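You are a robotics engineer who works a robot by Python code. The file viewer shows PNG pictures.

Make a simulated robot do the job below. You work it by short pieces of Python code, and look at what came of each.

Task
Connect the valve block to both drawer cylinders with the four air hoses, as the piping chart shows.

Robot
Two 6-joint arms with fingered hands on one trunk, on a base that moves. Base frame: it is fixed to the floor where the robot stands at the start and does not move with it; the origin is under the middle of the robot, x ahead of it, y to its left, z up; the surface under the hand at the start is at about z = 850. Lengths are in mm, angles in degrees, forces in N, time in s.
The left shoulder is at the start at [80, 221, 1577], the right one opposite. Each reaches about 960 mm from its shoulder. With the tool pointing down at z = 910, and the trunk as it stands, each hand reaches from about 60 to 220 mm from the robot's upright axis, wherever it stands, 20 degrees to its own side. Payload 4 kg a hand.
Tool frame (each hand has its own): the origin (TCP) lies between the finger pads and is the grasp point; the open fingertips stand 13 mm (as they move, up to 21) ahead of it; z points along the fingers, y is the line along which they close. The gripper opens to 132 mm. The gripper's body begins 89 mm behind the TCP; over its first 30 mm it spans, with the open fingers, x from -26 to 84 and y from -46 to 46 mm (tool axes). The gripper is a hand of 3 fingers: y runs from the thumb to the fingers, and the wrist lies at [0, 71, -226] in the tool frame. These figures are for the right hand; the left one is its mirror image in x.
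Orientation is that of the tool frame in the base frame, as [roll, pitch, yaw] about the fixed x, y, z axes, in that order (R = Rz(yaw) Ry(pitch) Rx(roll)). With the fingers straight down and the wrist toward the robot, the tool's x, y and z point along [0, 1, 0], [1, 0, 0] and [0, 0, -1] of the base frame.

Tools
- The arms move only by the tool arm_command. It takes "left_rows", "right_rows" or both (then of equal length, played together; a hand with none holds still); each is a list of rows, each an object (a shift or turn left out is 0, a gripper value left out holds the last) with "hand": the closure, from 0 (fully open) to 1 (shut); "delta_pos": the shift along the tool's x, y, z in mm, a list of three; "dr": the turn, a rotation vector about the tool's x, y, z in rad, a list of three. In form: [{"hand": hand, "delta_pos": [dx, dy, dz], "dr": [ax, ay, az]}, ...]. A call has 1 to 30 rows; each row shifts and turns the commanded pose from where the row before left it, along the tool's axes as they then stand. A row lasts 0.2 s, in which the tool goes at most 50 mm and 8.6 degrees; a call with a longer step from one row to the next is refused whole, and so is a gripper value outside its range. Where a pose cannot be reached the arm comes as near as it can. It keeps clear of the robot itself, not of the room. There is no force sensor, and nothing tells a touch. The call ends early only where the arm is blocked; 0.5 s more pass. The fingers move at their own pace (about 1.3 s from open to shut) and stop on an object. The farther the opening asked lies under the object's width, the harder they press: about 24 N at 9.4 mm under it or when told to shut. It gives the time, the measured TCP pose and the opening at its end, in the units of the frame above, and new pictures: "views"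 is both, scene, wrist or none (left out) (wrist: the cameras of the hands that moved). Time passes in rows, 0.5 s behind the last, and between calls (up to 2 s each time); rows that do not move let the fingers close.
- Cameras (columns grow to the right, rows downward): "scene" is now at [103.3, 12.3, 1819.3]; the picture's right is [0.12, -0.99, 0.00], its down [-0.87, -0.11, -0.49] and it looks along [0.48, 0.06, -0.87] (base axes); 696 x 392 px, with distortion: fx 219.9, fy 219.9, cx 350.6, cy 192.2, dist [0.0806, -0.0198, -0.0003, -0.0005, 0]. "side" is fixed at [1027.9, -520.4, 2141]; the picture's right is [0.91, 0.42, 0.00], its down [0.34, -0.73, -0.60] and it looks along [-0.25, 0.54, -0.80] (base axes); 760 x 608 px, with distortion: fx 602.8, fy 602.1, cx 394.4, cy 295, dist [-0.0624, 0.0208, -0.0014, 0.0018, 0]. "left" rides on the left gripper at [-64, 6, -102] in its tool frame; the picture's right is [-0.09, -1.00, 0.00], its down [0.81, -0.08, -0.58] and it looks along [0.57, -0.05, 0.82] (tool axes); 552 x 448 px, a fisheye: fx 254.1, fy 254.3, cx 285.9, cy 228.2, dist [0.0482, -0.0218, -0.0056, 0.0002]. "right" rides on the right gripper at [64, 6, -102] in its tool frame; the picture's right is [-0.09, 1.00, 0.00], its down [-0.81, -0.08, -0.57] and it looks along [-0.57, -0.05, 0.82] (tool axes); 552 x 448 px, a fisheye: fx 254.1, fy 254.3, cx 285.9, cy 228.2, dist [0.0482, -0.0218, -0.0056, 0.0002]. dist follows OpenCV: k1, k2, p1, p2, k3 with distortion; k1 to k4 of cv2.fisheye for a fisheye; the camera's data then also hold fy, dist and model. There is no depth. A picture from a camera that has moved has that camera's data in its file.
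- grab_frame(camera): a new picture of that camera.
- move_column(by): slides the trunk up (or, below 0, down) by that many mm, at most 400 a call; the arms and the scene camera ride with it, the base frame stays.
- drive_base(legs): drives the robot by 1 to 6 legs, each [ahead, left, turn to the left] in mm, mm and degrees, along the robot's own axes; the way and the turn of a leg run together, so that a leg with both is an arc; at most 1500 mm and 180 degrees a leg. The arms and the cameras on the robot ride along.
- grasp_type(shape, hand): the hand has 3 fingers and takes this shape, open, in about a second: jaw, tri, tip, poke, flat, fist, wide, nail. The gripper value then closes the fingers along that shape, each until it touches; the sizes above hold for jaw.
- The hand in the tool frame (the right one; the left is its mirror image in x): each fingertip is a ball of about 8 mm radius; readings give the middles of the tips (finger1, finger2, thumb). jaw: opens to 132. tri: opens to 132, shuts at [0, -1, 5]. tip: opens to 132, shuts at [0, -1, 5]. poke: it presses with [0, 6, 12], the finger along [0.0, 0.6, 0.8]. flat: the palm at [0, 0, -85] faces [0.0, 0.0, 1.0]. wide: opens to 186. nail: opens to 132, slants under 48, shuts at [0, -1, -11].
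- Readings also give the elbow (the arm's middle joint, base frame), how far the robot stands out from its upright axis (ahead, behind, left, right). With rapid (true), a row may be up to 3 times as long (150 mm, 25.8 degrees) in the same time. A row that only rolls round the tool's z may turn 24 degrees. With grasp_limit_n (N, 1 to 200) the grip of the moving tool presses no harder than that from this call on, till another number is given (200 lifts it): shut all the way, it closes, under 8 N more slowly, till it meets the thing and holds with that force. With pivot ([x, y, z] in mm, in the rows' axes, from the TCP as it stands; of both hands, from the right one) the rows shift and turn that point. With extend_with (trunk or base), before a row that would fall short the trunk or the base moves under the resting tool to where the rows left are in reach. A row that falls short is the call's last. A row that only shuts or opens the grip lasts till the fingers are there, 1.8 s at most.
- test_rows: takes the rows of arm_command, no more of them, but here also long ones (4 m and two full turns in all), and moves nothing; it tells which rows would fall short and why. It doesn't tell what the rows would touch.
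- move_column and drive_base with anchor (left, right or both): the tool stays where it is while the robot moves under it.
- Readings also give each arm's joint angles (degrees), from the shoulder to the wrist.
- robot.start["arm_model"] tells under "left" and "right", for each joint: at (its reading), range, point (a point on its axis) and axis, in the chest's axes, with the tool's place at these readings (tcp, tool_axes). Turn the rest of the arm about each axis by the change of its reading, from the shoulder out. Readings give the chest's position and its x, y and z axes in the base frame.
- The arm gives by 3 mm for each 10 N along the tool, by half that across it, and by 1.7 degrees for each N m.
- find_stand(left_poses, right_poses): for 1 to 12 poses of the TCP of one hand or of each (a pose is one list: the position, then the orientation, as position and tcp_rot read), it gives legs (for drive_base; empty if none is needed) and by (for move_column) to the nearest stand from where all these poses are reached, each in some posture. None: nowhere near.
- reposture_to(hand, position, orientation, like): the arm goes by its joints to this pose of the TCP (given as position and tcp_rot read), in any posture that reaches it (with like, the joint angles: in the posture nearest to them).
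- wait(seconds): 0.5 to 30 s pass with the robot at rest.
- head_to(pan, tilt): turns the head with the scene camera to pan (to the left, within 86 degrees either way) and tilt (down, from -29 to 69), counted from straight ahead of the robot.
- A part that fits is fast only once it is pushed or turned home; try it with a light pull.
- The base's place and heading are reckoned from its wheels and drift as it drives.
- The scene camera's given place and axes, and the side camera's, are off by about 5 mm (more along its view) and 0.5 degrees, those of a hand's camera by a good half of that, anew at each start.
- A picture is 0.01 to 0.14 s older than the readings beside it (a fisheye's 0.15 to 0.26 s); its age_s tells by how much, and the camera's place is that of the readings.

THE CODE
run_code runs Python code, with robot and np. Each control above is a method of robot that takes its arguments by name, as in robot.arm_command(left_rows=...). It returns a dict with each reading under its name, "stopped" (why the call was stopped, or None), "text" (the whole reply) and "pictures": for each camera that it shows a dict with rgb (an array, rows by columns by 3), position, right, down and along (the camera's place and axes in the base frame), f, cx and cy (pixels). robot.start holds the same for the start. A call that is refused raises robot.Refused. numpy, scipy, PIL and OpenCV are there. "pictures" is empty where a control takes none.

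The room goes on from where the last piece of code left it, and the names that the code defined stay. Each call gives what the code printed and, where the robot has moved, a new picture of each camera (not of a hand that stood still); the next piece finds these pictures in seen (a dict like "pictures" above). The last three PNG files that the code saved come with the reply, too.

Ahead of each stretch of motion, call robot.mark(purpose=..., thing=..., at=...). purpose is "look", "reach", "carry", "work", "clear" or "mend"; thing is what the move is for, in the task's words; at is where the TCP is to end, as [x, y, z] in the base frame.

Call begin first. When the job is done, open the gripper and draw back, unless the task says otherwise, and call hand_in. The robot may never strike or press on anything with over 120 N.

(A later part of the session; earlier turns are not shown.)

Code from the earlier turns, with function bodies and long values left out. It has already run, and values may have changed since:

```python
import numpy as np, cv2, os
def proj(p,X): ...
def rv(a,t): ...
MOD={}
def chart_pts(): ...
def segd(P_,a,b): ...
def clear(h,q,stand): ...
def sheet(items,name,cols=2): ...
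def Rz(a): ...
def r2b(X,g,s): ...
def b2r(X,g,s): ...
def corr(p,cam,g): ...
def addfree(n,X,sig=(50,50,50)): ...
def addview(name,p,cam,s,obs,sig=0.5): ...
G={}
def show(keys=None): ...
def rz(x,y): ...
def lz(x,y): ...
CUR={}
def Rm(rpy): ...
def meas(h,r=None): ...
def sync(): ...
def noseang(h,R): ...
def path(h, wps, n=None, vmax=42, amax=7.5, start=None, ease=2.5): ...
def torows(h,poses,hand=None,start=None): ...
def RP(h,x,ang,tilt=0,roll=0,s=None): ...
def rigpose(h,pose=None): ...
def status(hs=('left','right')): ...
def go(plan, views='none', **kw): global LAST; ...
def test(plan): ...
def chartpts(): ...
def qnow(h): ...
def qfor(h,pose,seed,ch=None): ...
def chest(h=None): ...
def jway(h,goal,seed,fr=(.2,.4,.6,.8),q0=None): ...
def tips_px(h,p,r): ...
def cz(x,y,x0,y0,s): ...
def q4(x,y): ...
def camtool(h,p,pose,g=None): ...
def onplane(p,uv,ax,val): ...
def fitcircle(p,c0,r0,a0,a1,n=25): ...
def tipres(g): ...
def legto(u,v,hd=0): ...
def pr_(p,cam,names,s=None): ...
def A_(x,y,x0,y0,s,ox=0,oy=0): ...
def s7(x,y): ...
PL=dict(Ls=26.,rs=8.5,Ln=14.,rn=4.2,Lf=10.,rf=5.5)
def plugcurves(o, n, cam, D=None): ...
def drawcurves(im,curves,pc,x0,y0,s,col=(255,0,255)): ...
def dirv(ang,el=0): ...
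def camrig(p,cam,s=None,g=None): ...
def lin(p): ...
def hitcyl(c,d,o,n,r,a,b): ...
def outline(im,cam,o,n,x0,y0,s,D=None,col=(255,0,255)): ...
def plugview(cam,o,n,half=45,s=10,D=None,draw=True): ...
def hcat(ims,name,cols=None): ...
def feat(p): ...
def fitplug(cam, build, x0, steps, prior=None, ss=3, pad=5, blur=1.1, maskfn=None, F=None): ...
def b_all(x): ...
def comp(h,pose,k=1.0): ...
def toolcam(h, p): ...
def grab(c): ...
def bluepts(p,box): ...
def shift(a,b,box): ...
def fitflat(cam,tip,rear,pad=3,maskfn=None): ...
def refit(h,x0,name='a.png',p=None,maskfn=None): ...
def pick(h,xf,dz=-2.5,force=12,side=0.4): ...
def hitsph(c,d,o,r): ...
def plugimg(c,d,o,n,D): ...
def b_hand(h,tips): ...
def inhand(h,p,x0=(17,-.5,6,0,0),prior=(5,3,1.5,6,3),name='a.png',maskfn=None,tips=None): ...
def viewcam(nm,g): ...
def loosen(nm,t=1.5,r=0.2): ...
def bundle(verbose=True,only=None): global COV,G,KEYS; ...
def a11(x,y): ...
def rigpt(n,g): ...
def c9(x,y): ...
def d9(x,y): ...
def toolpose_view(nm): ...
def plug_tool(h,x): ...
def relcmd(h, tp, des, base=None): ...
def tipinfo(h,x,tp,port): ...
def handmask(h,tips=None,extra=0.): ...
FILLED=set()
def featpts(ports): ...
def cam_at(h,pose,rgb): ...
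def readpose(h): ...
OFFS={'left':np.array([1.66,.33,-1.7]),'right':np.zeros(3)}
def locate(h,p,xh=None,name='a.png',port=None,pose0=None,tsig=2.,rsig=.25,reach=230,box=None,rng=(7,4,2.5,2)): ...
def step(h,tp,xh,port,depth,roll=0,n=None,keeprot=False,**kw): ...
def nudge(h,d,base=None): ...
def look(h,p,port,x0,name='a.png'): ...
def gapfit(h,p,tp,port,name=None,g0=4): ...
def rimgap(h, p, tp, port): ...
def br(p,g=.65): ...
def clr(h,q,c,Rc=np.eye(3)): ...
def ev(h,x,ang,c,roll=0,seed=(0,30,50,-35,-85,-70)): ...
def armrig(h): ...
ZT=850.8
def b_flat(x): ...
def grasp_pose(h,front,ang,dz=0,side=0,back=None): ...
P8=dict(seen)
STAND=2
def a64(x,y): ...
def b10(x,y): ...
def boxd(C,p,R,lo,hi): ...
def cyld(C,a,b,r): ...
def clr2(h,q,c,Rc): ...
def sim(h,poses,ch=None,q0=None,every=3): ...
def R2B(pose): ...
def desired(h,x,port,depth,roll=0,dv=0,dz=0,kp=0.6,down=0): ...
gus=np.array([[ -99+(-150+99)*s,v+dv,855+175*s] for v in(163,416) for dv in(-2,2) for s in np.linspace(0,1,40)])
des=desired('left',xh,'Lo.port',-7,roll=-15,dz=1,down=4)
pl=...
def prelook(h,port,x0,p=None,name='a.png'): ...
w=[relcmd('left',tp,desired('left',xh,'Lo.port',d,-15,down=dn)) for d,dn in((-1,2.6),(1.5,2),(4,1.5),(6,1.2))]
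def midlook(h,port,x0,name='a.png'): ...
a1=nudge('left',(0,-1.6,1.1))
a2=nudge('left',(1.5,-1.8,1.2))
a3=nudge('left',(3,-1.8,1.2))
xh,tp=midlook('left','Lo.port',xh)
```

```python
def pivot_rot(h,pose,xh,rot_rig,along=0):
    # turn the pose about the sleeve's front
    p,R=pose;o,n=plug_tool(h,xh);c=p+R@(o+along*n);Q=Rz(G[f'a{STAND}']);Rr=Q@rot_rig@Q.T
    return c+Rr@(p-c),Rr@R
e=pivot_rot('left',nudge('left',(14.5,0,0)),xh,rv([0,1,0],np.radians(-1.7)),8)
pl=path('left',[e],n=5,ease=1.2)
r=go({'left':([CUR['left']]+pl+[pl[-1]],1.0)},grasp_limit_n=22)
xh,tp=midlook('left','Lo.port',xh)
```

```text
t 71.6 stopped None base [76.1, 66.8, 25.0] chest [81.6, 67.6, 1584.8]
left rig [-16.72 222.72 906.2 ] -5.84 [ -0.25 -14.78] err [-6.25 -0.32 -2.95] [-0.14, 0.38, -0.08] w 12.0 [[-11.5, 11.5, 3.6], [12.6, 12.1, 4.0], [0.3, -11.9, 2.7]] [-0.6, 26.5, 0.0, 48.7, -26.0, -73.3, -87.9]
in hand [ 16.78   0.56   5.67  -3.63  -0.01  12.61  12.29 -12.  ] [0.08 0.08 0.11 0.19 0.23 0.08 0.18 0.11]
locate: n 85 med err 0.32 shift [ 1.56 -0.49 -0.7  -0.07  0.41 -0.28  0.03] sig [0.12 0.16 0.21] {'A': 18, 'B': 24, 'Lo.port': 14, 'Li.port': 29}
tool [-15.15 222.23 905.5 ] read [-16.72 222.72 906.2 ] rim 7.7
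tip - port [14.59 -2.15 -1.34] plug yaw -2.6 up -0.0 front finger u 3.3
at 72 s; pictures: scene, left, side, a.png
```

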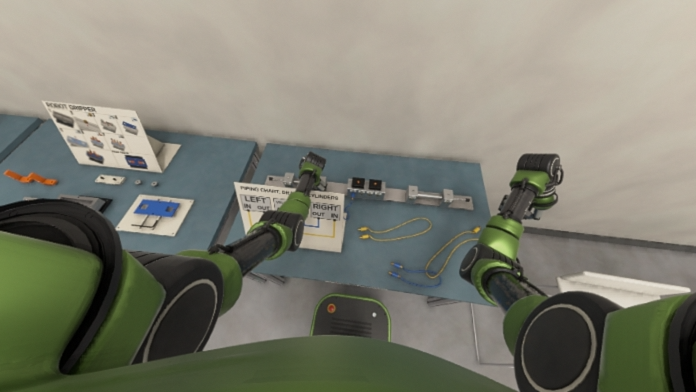

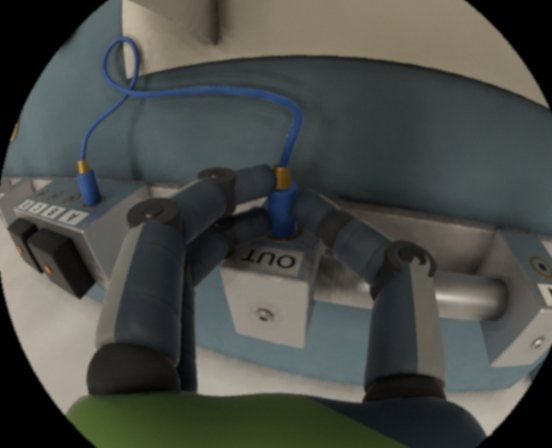

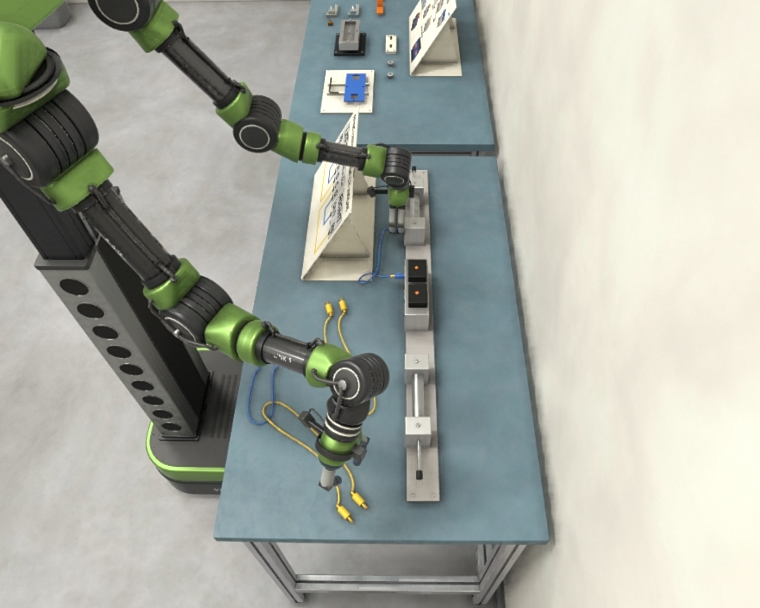

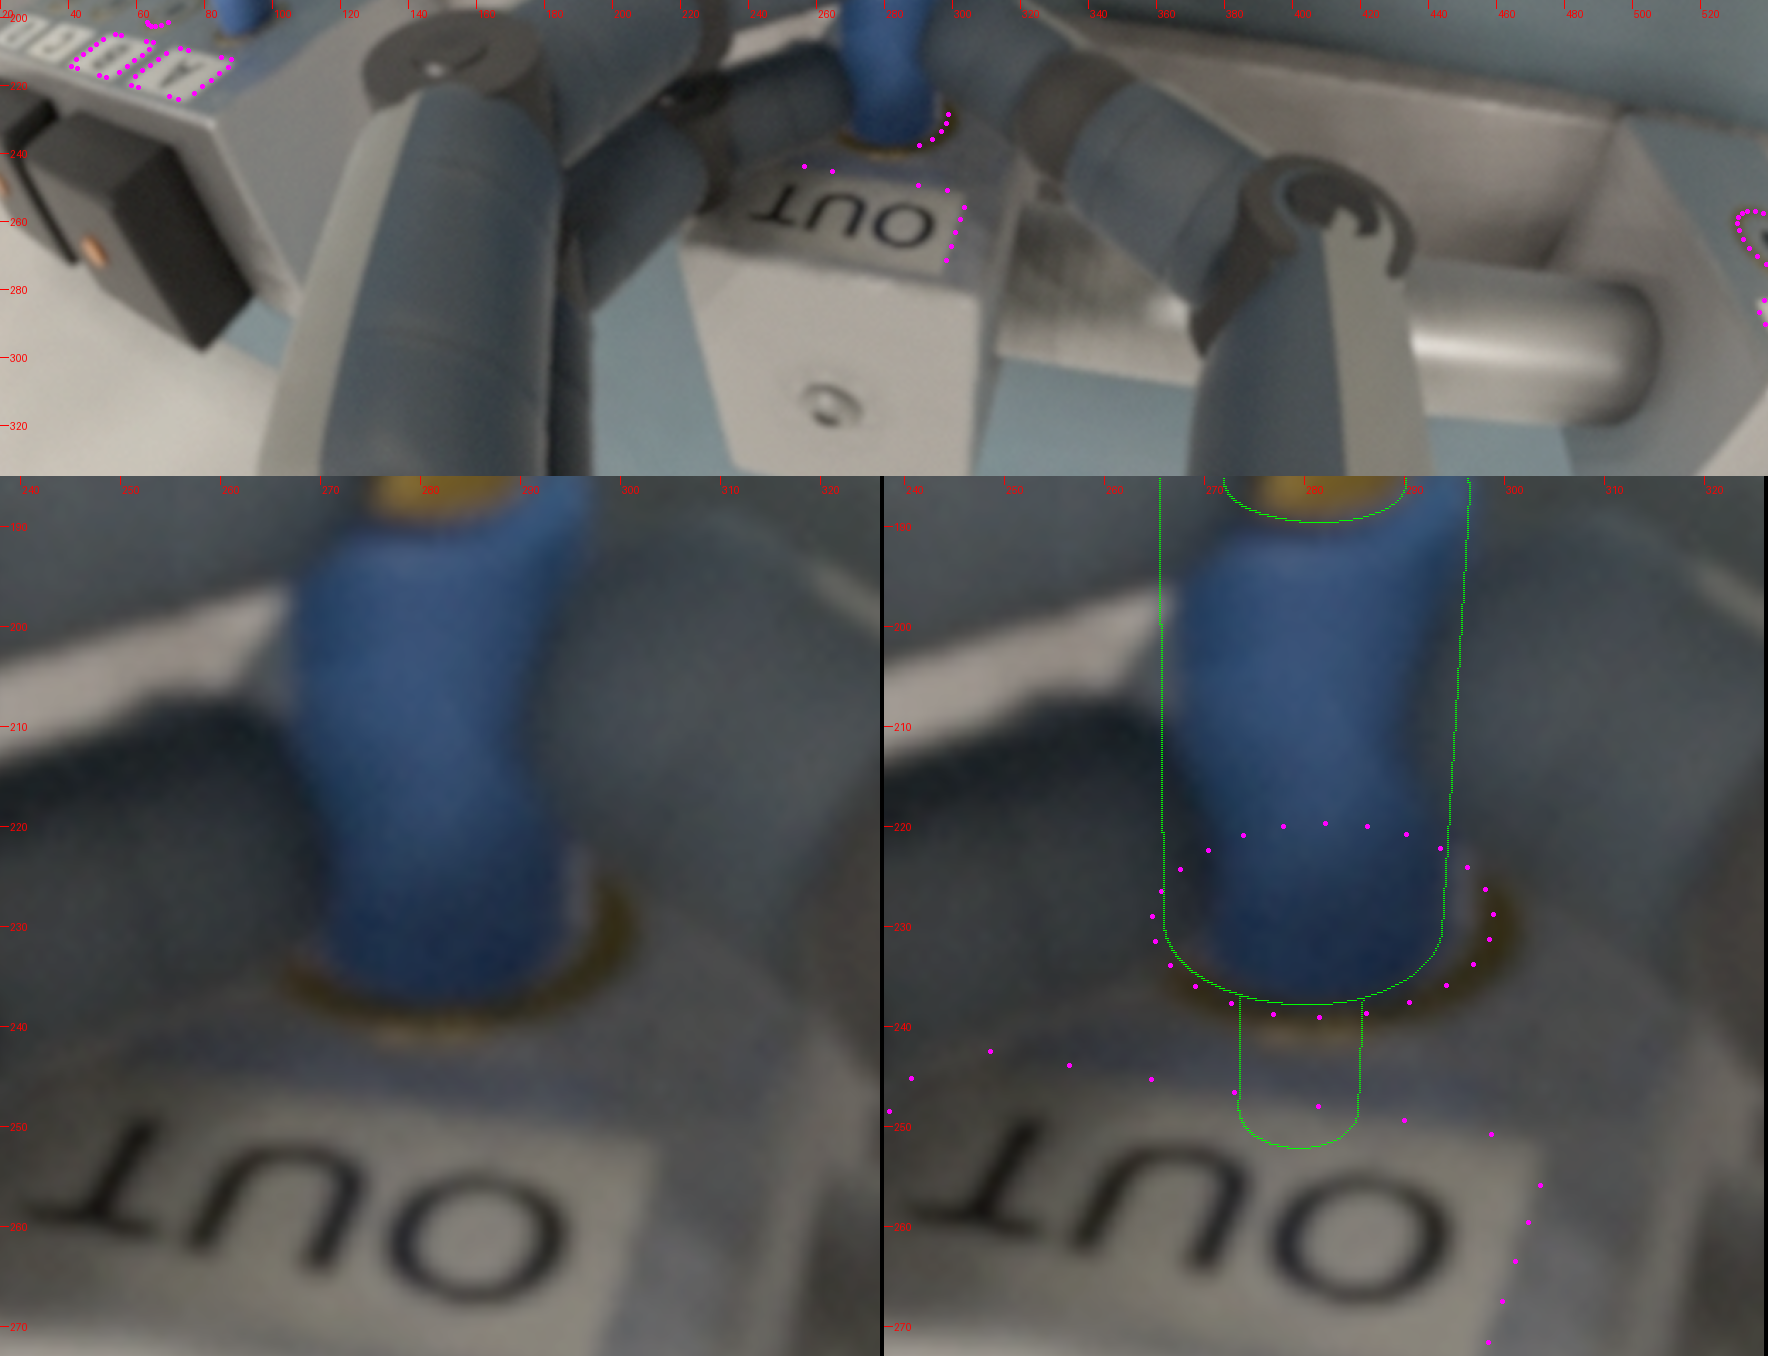

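```python
e=nudge('left',(-10,0,-1.5))
r=go({'left':(path('left',[e],n=4,ease=1),)},grasp_limit_n=14)
xh,tp=midlook('left','Lo.port',xh)
ps=grab('side');s_=camrig(ps,'side',0);pc=grab('scene');sc_=camrig(pc,'scene')
ya=fitflat(s_,(341.3,297.5),(345,312));yb=fitflat(s_,(326.5,301),(330.5,316));print(ya,yb)
c8=cam_at('left',toolpose_view('left8'),P8['left']['rgb']);print(fitflat(c8,(380,44),(327,58)),fitflat(c8,(364,5),(310,19)))
```

```text
t 72.6 stopped None base [76.4, 67.0, 24.9] chest [84.1, 70.2, 1584.7]
left rig [-19.09 221.18 906.8 ] -5.74 [  0.45 -14.85] err [ 1.3   1.53 -0.85] [0.09, -0.28, 0.02] w 11.6 [[-11.7, 11.0, 3.7], [12.6, 12.1, 4.0], [0.2, -13.4, 2.3]] [-0.6, 24.7, 0.0, 52.1, -25.9, -74.0, -88.0]
in hand [ 17.18   0.23   5.77  -3.53   0.19  12.37  12.18 -12.7 ] [0.09 0.09 0.11 0.21 0.23 0.08 0.18 0.11]
locate: n 90 med err 0.27 shift [ 3.29  0.84 -0.87  0.04  0.32 -0.26  0.02] sig [0.12 0.17 0.19] {'A': 18, 'B': 25, 'Lo.port': 14, 'Li.port': 33}
tool [-15.81 222.02 905.93] read [-19.09 221.18 906.8 ] rim 7.3
tip - port [14.44 -2.07 -0.71] plug yaw -2.6 up 0.6 front finger u 2.7
[-163.75    3.9   103.56] [-199.77   -6.39  106.06]
[-163.4     4.42  105.64] [-199.05   -6.84  107.45]
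at 73 s; pictures: scene, side, a.png
```

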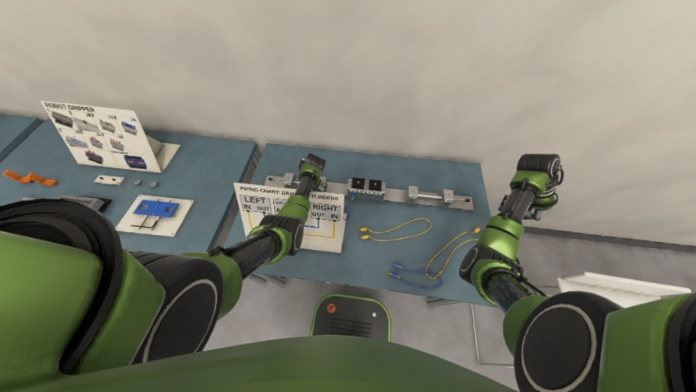

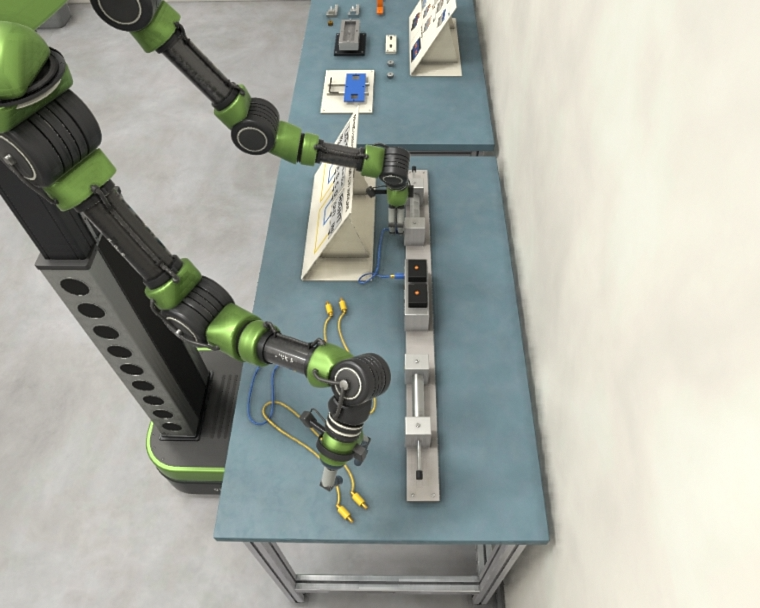

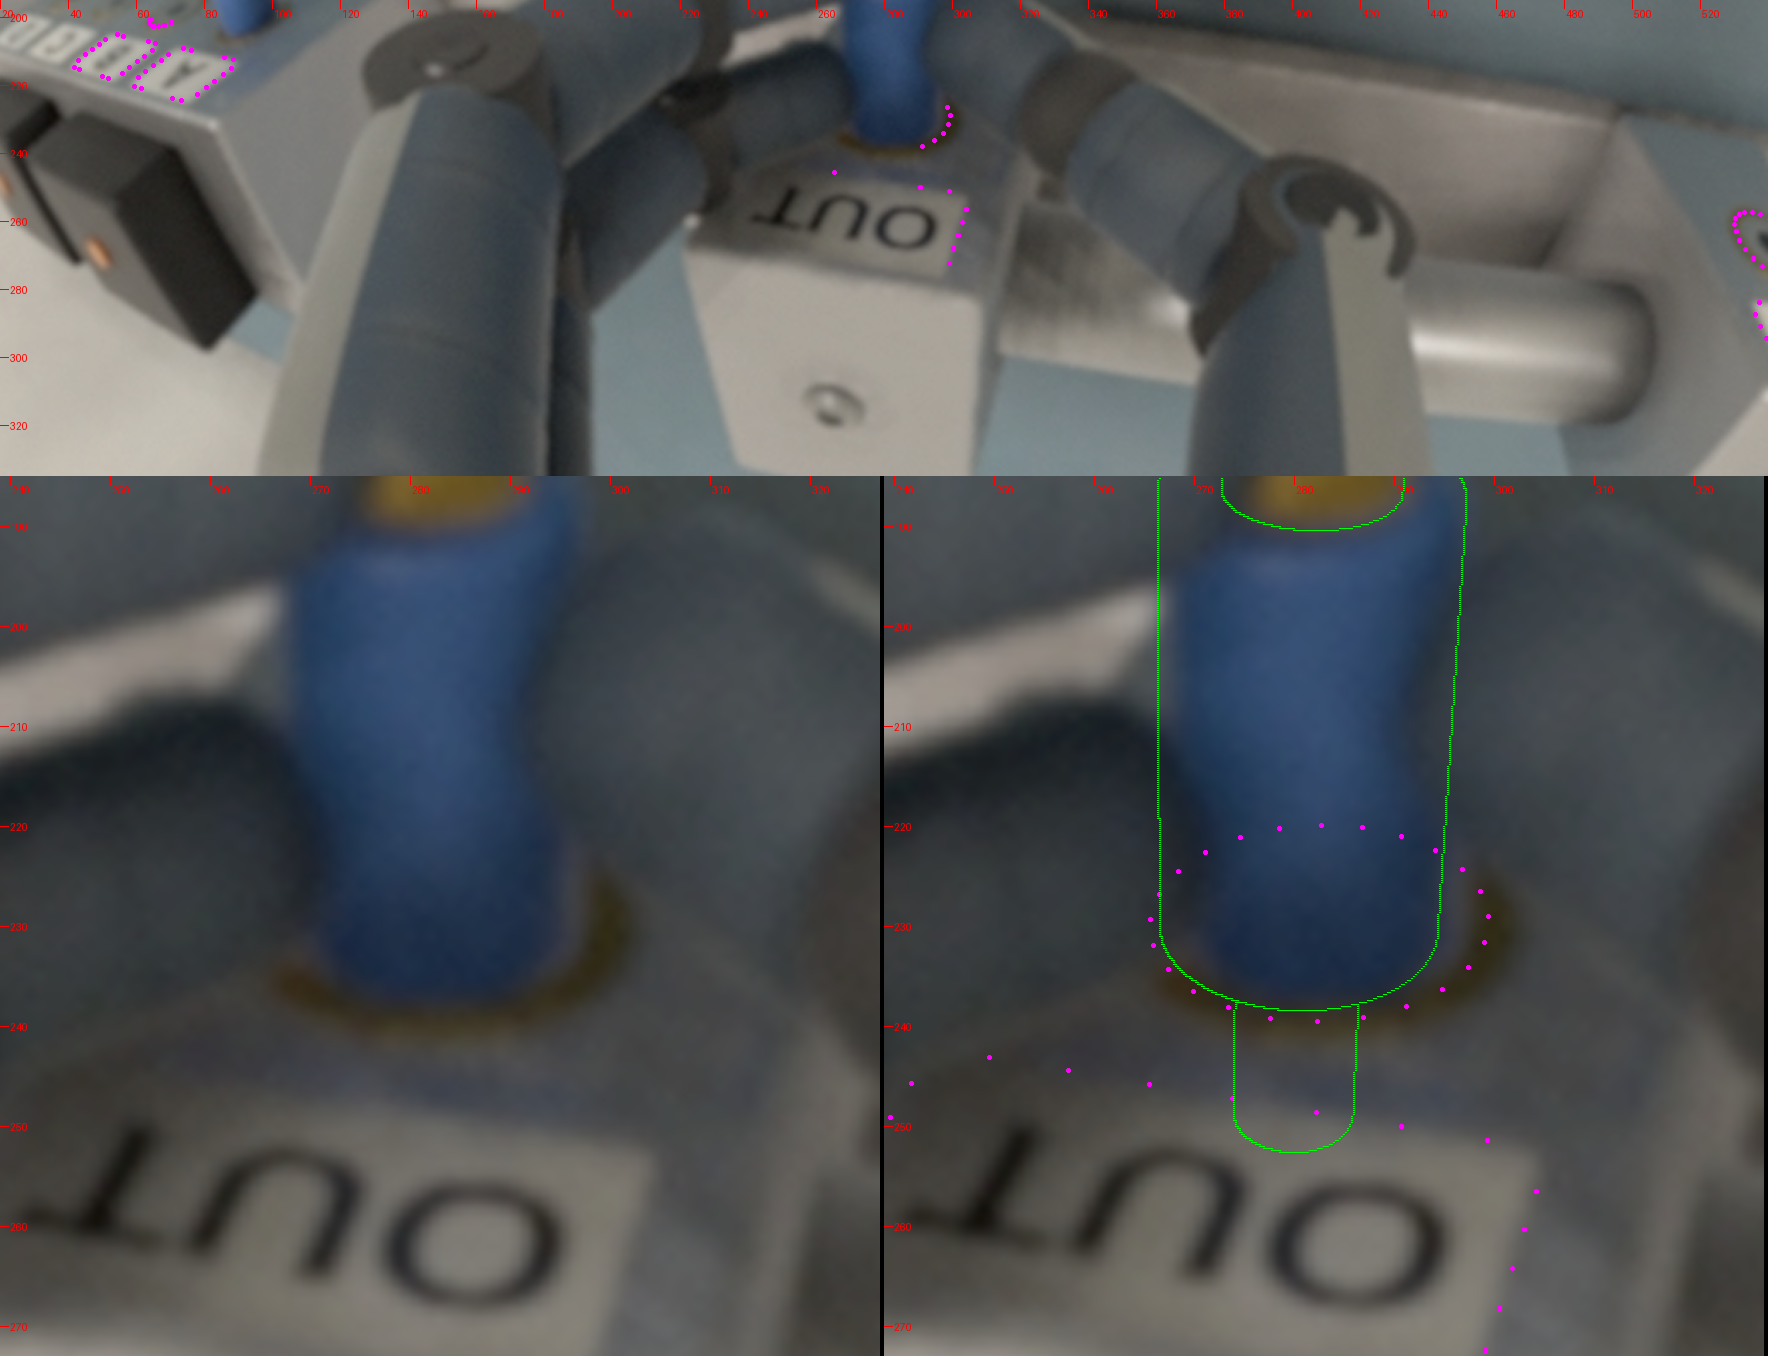

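```python
FILLED.add('Lo.port')
ya=np.array([-163.5,4.2,105.])
p0=nudge('left',(-2.5,0,0))
gp=grasp_pose('left',ya[:2],ya[2],dz=32,side=1)
pl=path('left',[RP('left',(-27,208,956),-6,tilt=-3,roll=-13),RP('left',(-22,120,980),-2,tilt=-4,roll=-8),RP('left',(-40,15,990),20,tilt=-2),RP('left',(-125,-25,945),75),gp],vmax=36,amax=8,ease=2,start=p0)
print(len(pl));q=sim('left',pl+[grasp_pose('left',ya[:2],ya[2],dz=d,side=1) for d in(15,-2.5)],every=1)
print(robot.test_rows(left_rows=torows('left',[p0]+pl+[grasp_pose('left',ya[:2],ya[2],dz=-2.5,side=1)]))['text'])
```

```text
20
0 [-24. 219. 920.] [ -1.  24.  56. -26. -78. -90.] err 0.0 chart green 27
1 [-26. 212. 948.] [ -2.  24.  60. -27. -85. -92.] err 0.0 chart cam 39
2 [-26. 185. 968.] [ -6.  25.  62. -29. -91. -89.] err 0.0 chart cam 30
3 [-23. 151. 975.] [-10.  27.  60. -30. -94. -85.] err 0.0 chart cam 30
4 [-22. 117. 980.] [-15.  29.  57. -31. -97. -79.] err 0.0 chart cam 29
5 [-26.  83. 985.] [ -19.   32.   53.  -31. -102.  -70.] err 0.0 chart cam 24
6 [-31.  48. 988.] [ -23.   35.   48.  -29. -105.  -60.] err 0.0 chart cam 37
7 [-38.  19. 990.] [ -26.   39.   41.  -27. -109.  -49.] err 0.0 chart hand 51
8 [-47.   4. 989.] [ -27.   41.   37.  -23. -111.  -39.] err 0.0 chart hand 49
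9 [-58.  -7. 986.] [ -28.   41.   36.  -18. -113.  -31.] err 0.0 chart hand 55
10 [-71. -16. 980.] [ -28.   40.   36.  -13. -115.  -22.] err 0.0 chart hand 53
11 [-85. -22. 973.] [ -29.   39.   38.   -8. -115.  -13.] err 7.6 chart hand 49
12 [-98. -26. 965.] [ -29.   37.   41.   -2. -115.   -5.] err 12.9 chart hand 53
13 [-111.  -27.  957.] [ -29.   34.   43.    3. -115.    4.] err 14.0 chart hand 60
14 [-122.  -26.  948.] [ -28.   32.   46.    8. -115.   12.] err 10.6 chart hand 65
15 [-131.  -23.  939.] [ -27.   30.   48.   13. -115.   19.] err 2.8 chart hand 67
16 [-139.  -20.  927.] [ -27.   28.   49.   17. -113.   26.] err 0.0 chart green 54
17 [-148.  -17.  914.] [ -26.   26.   50.   21. -110.   33.] err 0.0 chart green 39
18 [-155.  -13.  902.] [ -25.   24.   51.   24. -107.   38.] err 0.0 chart green 26
19 [-158.  -12.  897.] [ -25.   23.   51.   25. -105.   40.] err 0.0 chart green 21
20 [-158.  -12.  880.] [ -25.   25.   45.   25. -102.   38.] err 0.0 chart green 17
21 [-158.  -12.  862.] [-25.  28.  37.  25. -97.  36.] err 0.0 chart green 14
left hand would fall short: row 14 (row 14: joint 5 at its end (1 is at the shoulder); short by 9.0 mm and 4.0 degrees; another posture of the arm reaches the last pose; with extend_with the robot looks for a place from which the rows are in reach)
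left fingertips at the last pose, as now bent (base frame): [[523.0, 259.0, 858.0], [509.0, 278.0, 858.0], [497.0, 252.0, 859.0]]
at 73 s; pictures: scene, side
```

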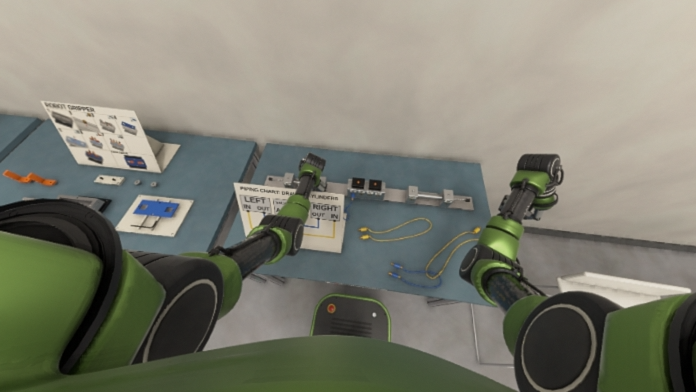

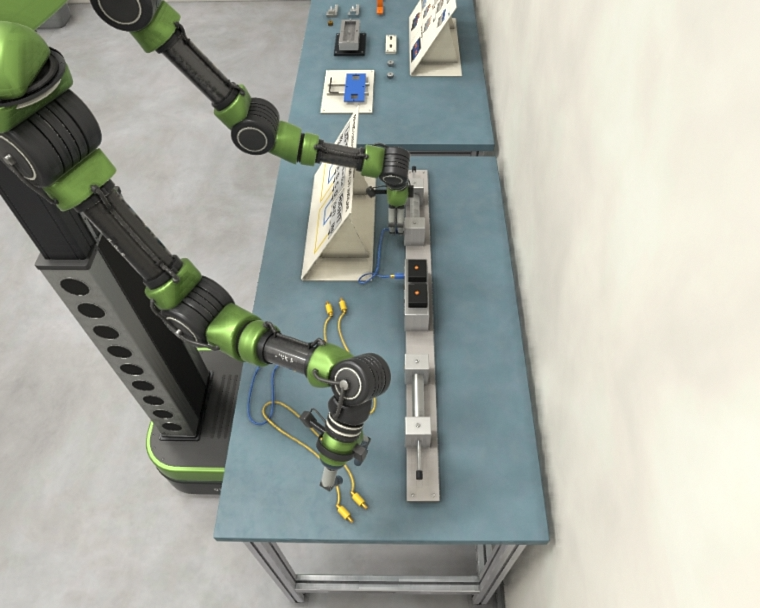

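```python
pl=path('left',[RP('left',(-27,208,956),-6,tilt=-3,roll=-13),RP('left',(-22,120,980),-3,tilt=-4,roll=-10),RP('left',(-42,20,985),12,tilt=-2,roll=-9),RP('left',(-120,-25,935),62,roll=-7),gp],vmax=36,amax=8,ease=2,start=p0)
print(len(pl));q=sim('left',pl,every=2)
t=robot.test_rows(left_rows=torows('left',[p0]+pl));print(t['text'])
if 'every row is in reach' in t['text']:
    r=go({'left':([p0,p0],[None,0.8])})
    pz=grab('left');tp=locate('left',pz,None,port='Lo.port',name='b.png');print('rim',rimgap('left',pz,tp,'Lo.port'));gapfit('left',pz,tp,'Lo.port','c.png',g0=.5)
```

```text
21
0 [-24. 219. 920.] [ -1.  24.  56. -26. -78. -90.] err 0.0 chart green 27
2 [-26. 186. 968.] [ -6.  25.  62. -28. -90. -90.] err 0.0 chart cam 30
4 [-22. 119. 980.] [-14.  28.  58. -29. -96. -82.] err 0.0 chart cam 30
6 [-33.  51. 984.] [ -21.   30.   56.  -26. -102.  -66.] err 0.0 chart cam 18
8 [-52.   5. 983.] [ -25.   32.   54.  -21. -108.  -48.] err 0.0 chart hand 29
10 [-78. -16. 968.] [ -28.   30.   53.  -14. -112.  -29.] err 0.0 chart hand 34
12 [-105.  -25.  948.] [ -29.   28.   53.   -5. -114.  -11.] err 0.0 chart hand 35
14 [-123.  -24.  932.] [ -29.   26.   53.    3. -113.    5.] err 0.0 chart hand 50
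16 [-138.  -20.  918.] [ -28.   26.   52.   12. -111.   19.] err 0.0 chart green 55
18 [-151.  -15.  904.] [ -26.   24.   51.   21. -108.   32.] err 0.0 chart green 34
20 [-158.  -12.  897.] [ -25.   23.   51.   25. -105.   40.] err 0.0 chart green 21
every row is in reach
left fingertips at the last pose, as now bent (base frame): [[523.0, 259.0, 893.0], [508.0, 278.0, 893.0], [497.0, 252.0, 894.0]]
t 73.9 stopped None base [76.1, 66.8, 24.9] chest [84.7, 70.0, 1585.2]
left rig [-23.15 222.42 907.7 ] -5.74 [  0.17 -14.73] err [-0.63  1.99  0.05] [0.08, 0.03, 0.02] w 26.1 [[-12.0, 19.8, 5.5], [12.0, 20.8, 5.3], [0.0, -22.5, 4.3]] [-0.6, 24.1, 0.0, 52.9, -25.9, -74.3, -88.3]
locate: n 86 med err 0.24 shift [ 2.15 -0.35 -2.08 -0.1   0.15 -0.25 -0.08] sig [0.1  0.13 0.17] {'A': 18, 'B': 24, 'Lo.port': 10, 'Li.port': 34}
rim 7.899999999999951
gap 0.46 dv 0.02 yaw -1.2 up -3.3 [0.13 0.08 0.2  0.38]
at 74 s; pictures: scene, left, side, b.png, c.png
```

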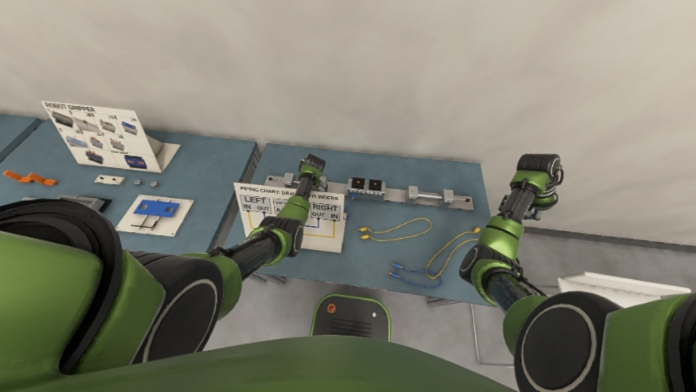

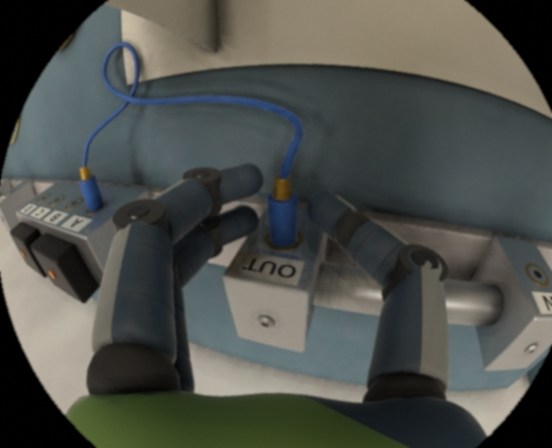

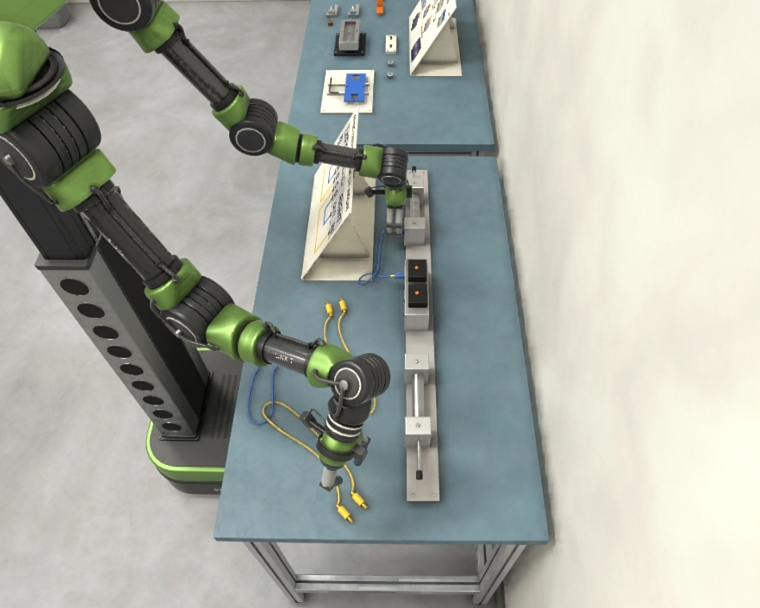

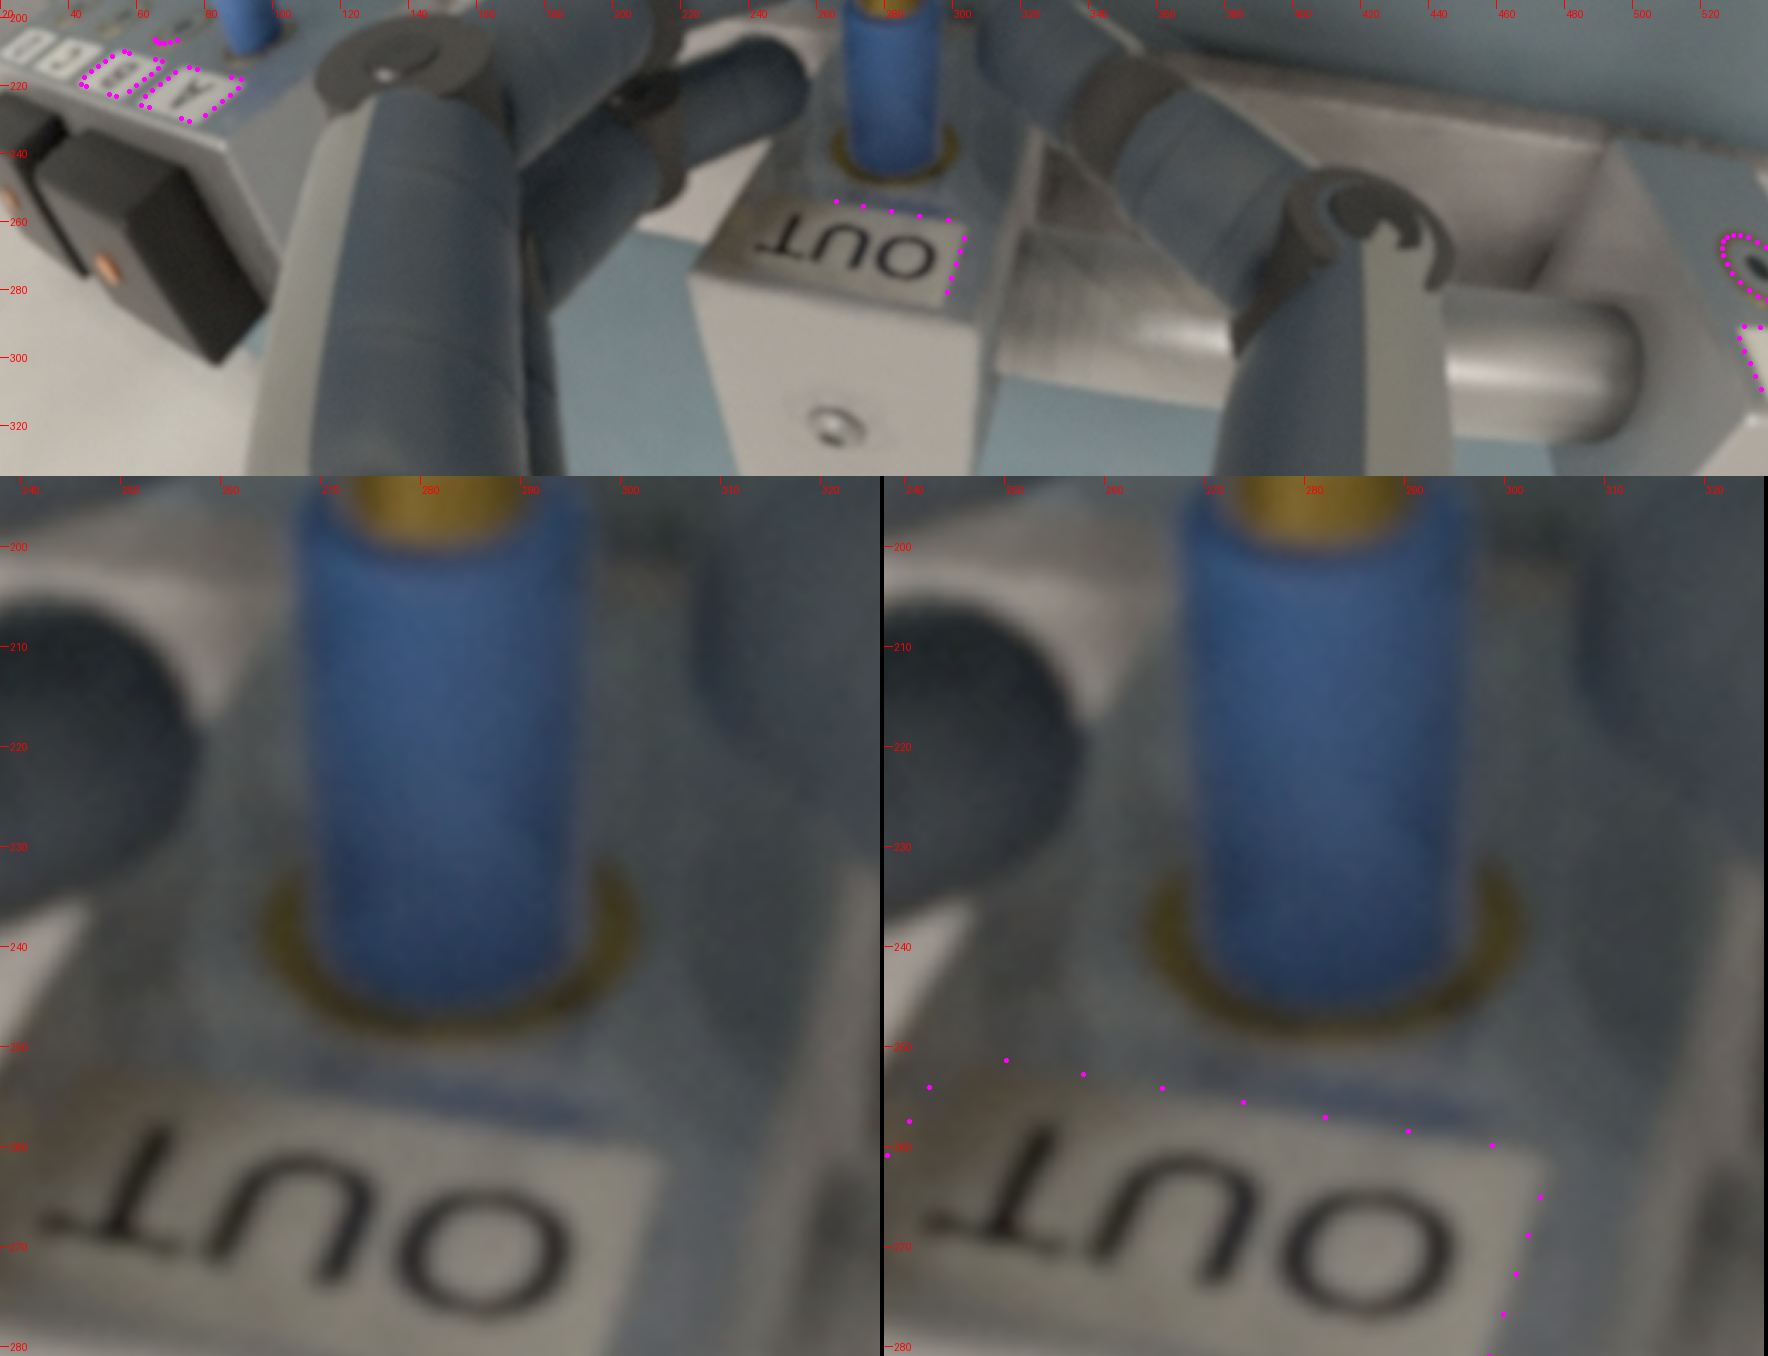

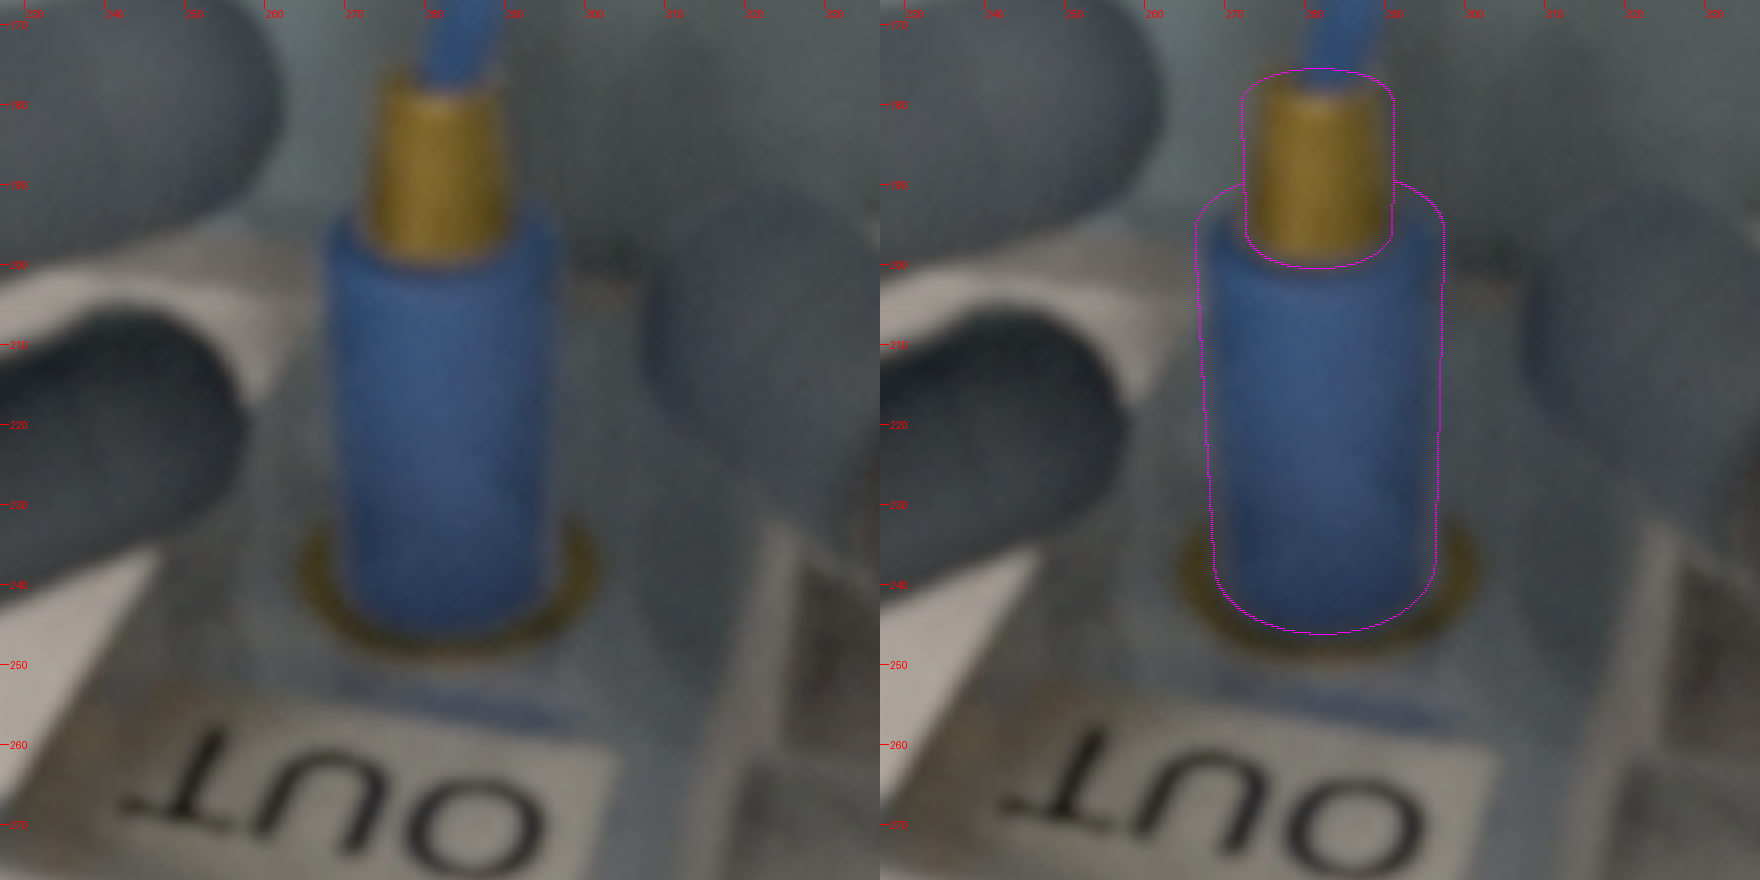

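```python
robot.mark(purpose='reach',thing='plug of the middle yellow air hose',at=[float(x) for x in grasp_pose('left',ya[:2],ya[2],dz=-2.5)[0]])
r=go({'left':(pl,)})
PLB=dict(PL)
c=camrig(grab('left'),'left')
def b_all(x):
    D=dict(Ls=x[3],rs=x[4],Ln=x[5],rn=x[6],Lf=x[7],rf=x[8]);return np.array([x[0],x[1],ZT+D['rs']]),dirv(x[2]),D
x=[*ya,26,7.5,13.2,3.4,8.6,4.4]
for i in range(2): x,sg=fitplug(c,b_all,x,[.3,.3,1,.3,.2,.3,.2,.3,.2])
print(x,sg);o,n,Dd=b_all(x);hcat([plugview(c,o,n,half=50,s=8,draw=False),plugview(c,o,n,half=50,s=8,D=Dd)],'a.png')
```

```text
t 78.5 stopped None base [76.2, 66.8, 24.9] chest [84.7, 68.4, 1585.4]
left rig [-159.18  -10.01  895.7 ] 104.76 [ 0.03 -0.1 ] err [-1.78  1.33 -1.1 ] [-0.08, -0.06, -0.24] w 25.7 [[-12.2, 21.4, 4.8], [11.8, 22.4, 5.5], [0.0, -22.5, 4.3]] [-24.8, 23.1, 0.0, 50.6, 25.1, -104.9, 39.2]
[-167.69    5.19  106.35   25.27    7.57   13.02    3.03   10.21    3.95] [0.05 0.12 0.13 0.18 0.03 0.2  0.07 0.19 0.08]
at 79 s; pictures: scene, left, side, a.png
```

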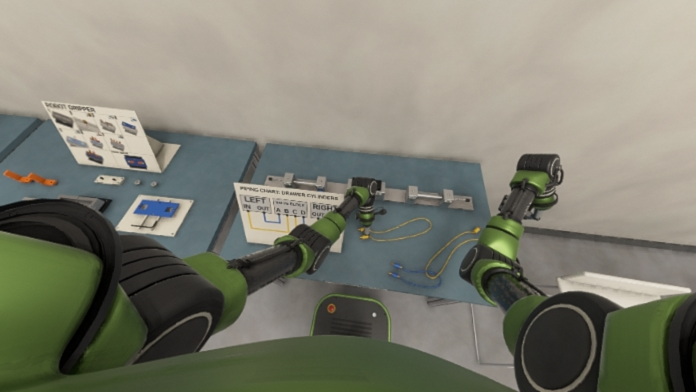

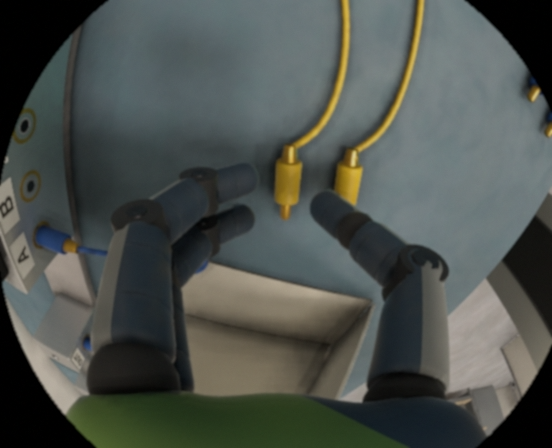

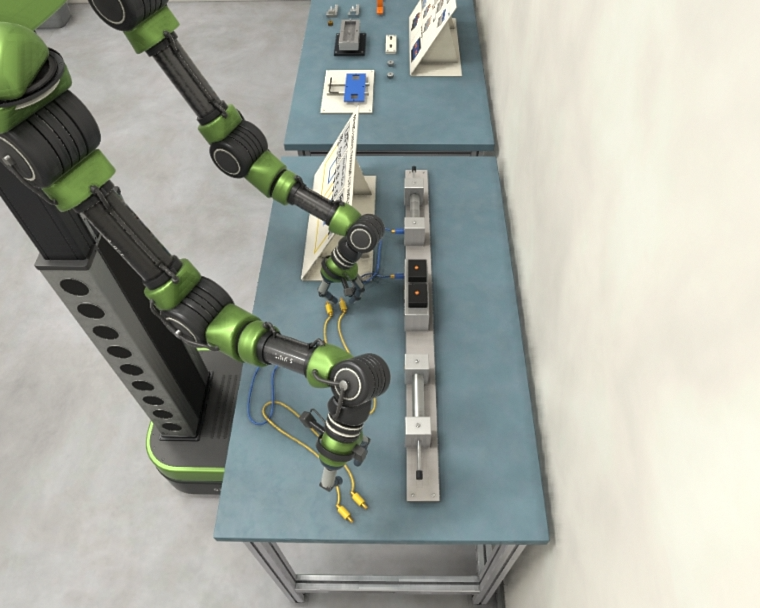

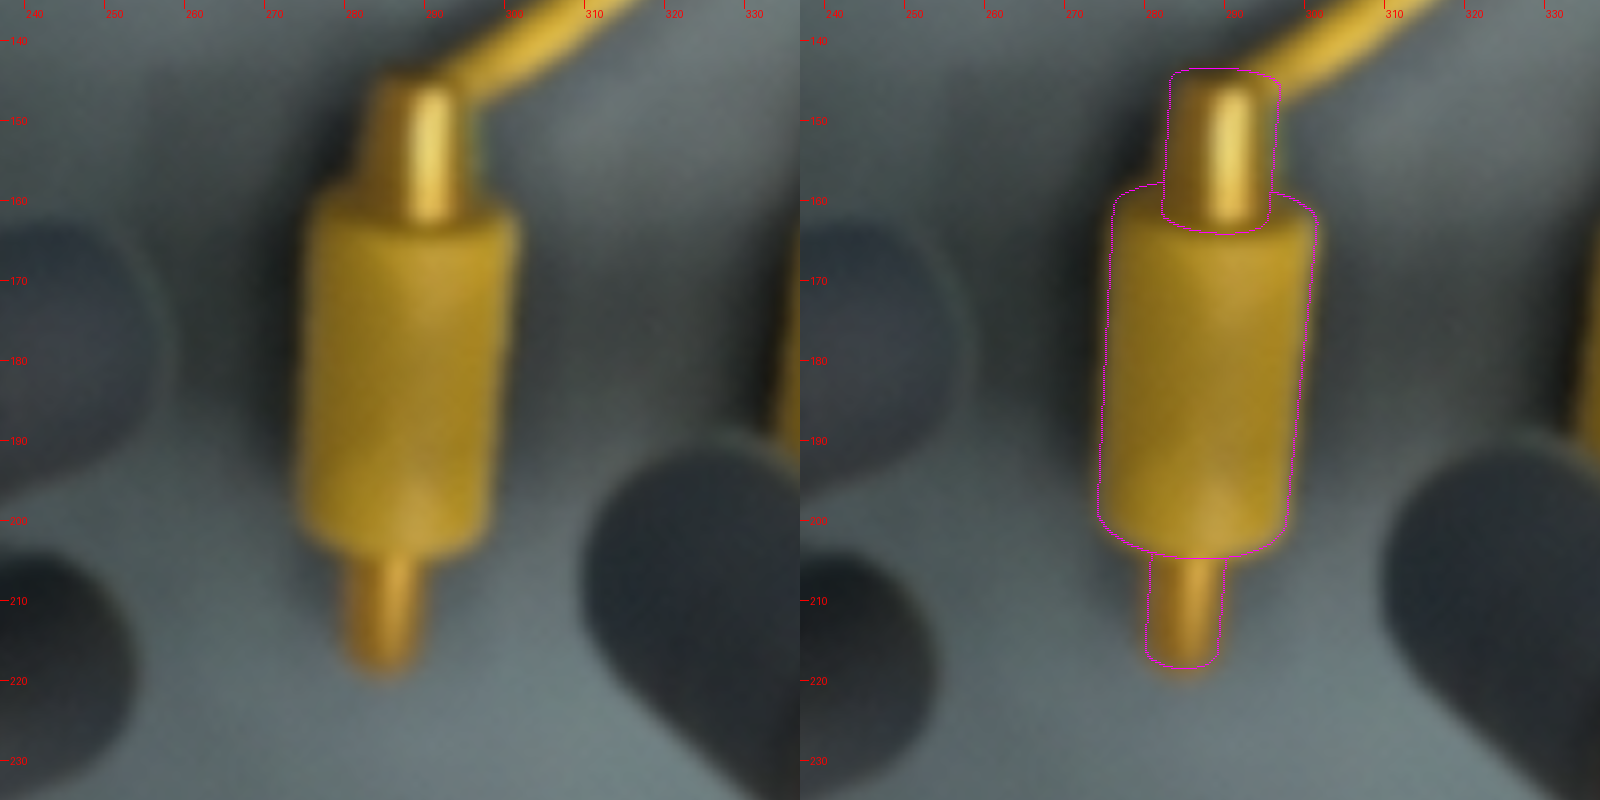

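```python
PLY=dict(Ls=25.7,rs=7.55,Ln=13.1,rn=3.1,Lf=9.8,rf=4.0)
PL.update(PLY)
def pick(h,xf,dz=-2.5,force=12,side=0.4,radial=1.1):
    gp=grasp_pose(h,xf[:2],xf[2],dz=dz,side=side)
    c,Rc=chest(h);sh=c+Rc@MOD[h]['pt'][1];d=gp[0]-sh;d[2]=0;d/=np.linalg.norm(d)
    g2=comp(h,(gp[0]-radial*d,gp[1]),0.9)
    pl=path(h,[g2],vmax=14,ease=1.5)
    # come into line first, then straight down
    pl=[(np.r_[g2[0][:2]+(p[:2]-g2[0][:2])*(0.5 if i==0 else 0.0),p[2]],R) for i,(p,R) in enumerate(pl)]
    print('aim',b2r(gp[0],G,STAND))
    return go({h:(pl+[pl[-1]]*2,[None]*(len(pl)+1)+[1.0])},grasp_limit_n=force)
xf=refit('left',x[:3],name='b.png')
r=pick('left',xf,side=1.2)
xh=inhand('left',grab('left'))
```

```text
flat [-167.72    5.26  106.37] [0.04 0.06 0.13]
aim [-161.78  -10.71  862.3 ]
t 80.6 stopped None base [76.2, 66.8, 24.9] chest [82.9, 67.6, 1585.4]
left rig [-160.33  -12.23  864.9 ] 106.36 [-0.22  0.04] err [1.44 0.33 1.61] [-0.13, 0.16, -0.23] w 12.8 [[-11.4, 14.5, 4.8], [11.8, 14.1, 5.0], [0.3, -15.5, 4.5]] [-24.7, 27.1, 0.0, 38.2, 25.2, -97.0, 37.0]
in hand [ 13.76   1.18   5.14   0.33   3.75  15.85  14.88 -15.5 ] [0.21 0.05 0.3  0.16 0.65 0.2  0.38 1.  ]
at 81 s; pictures: scene, left, side, b.png, a.png
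```

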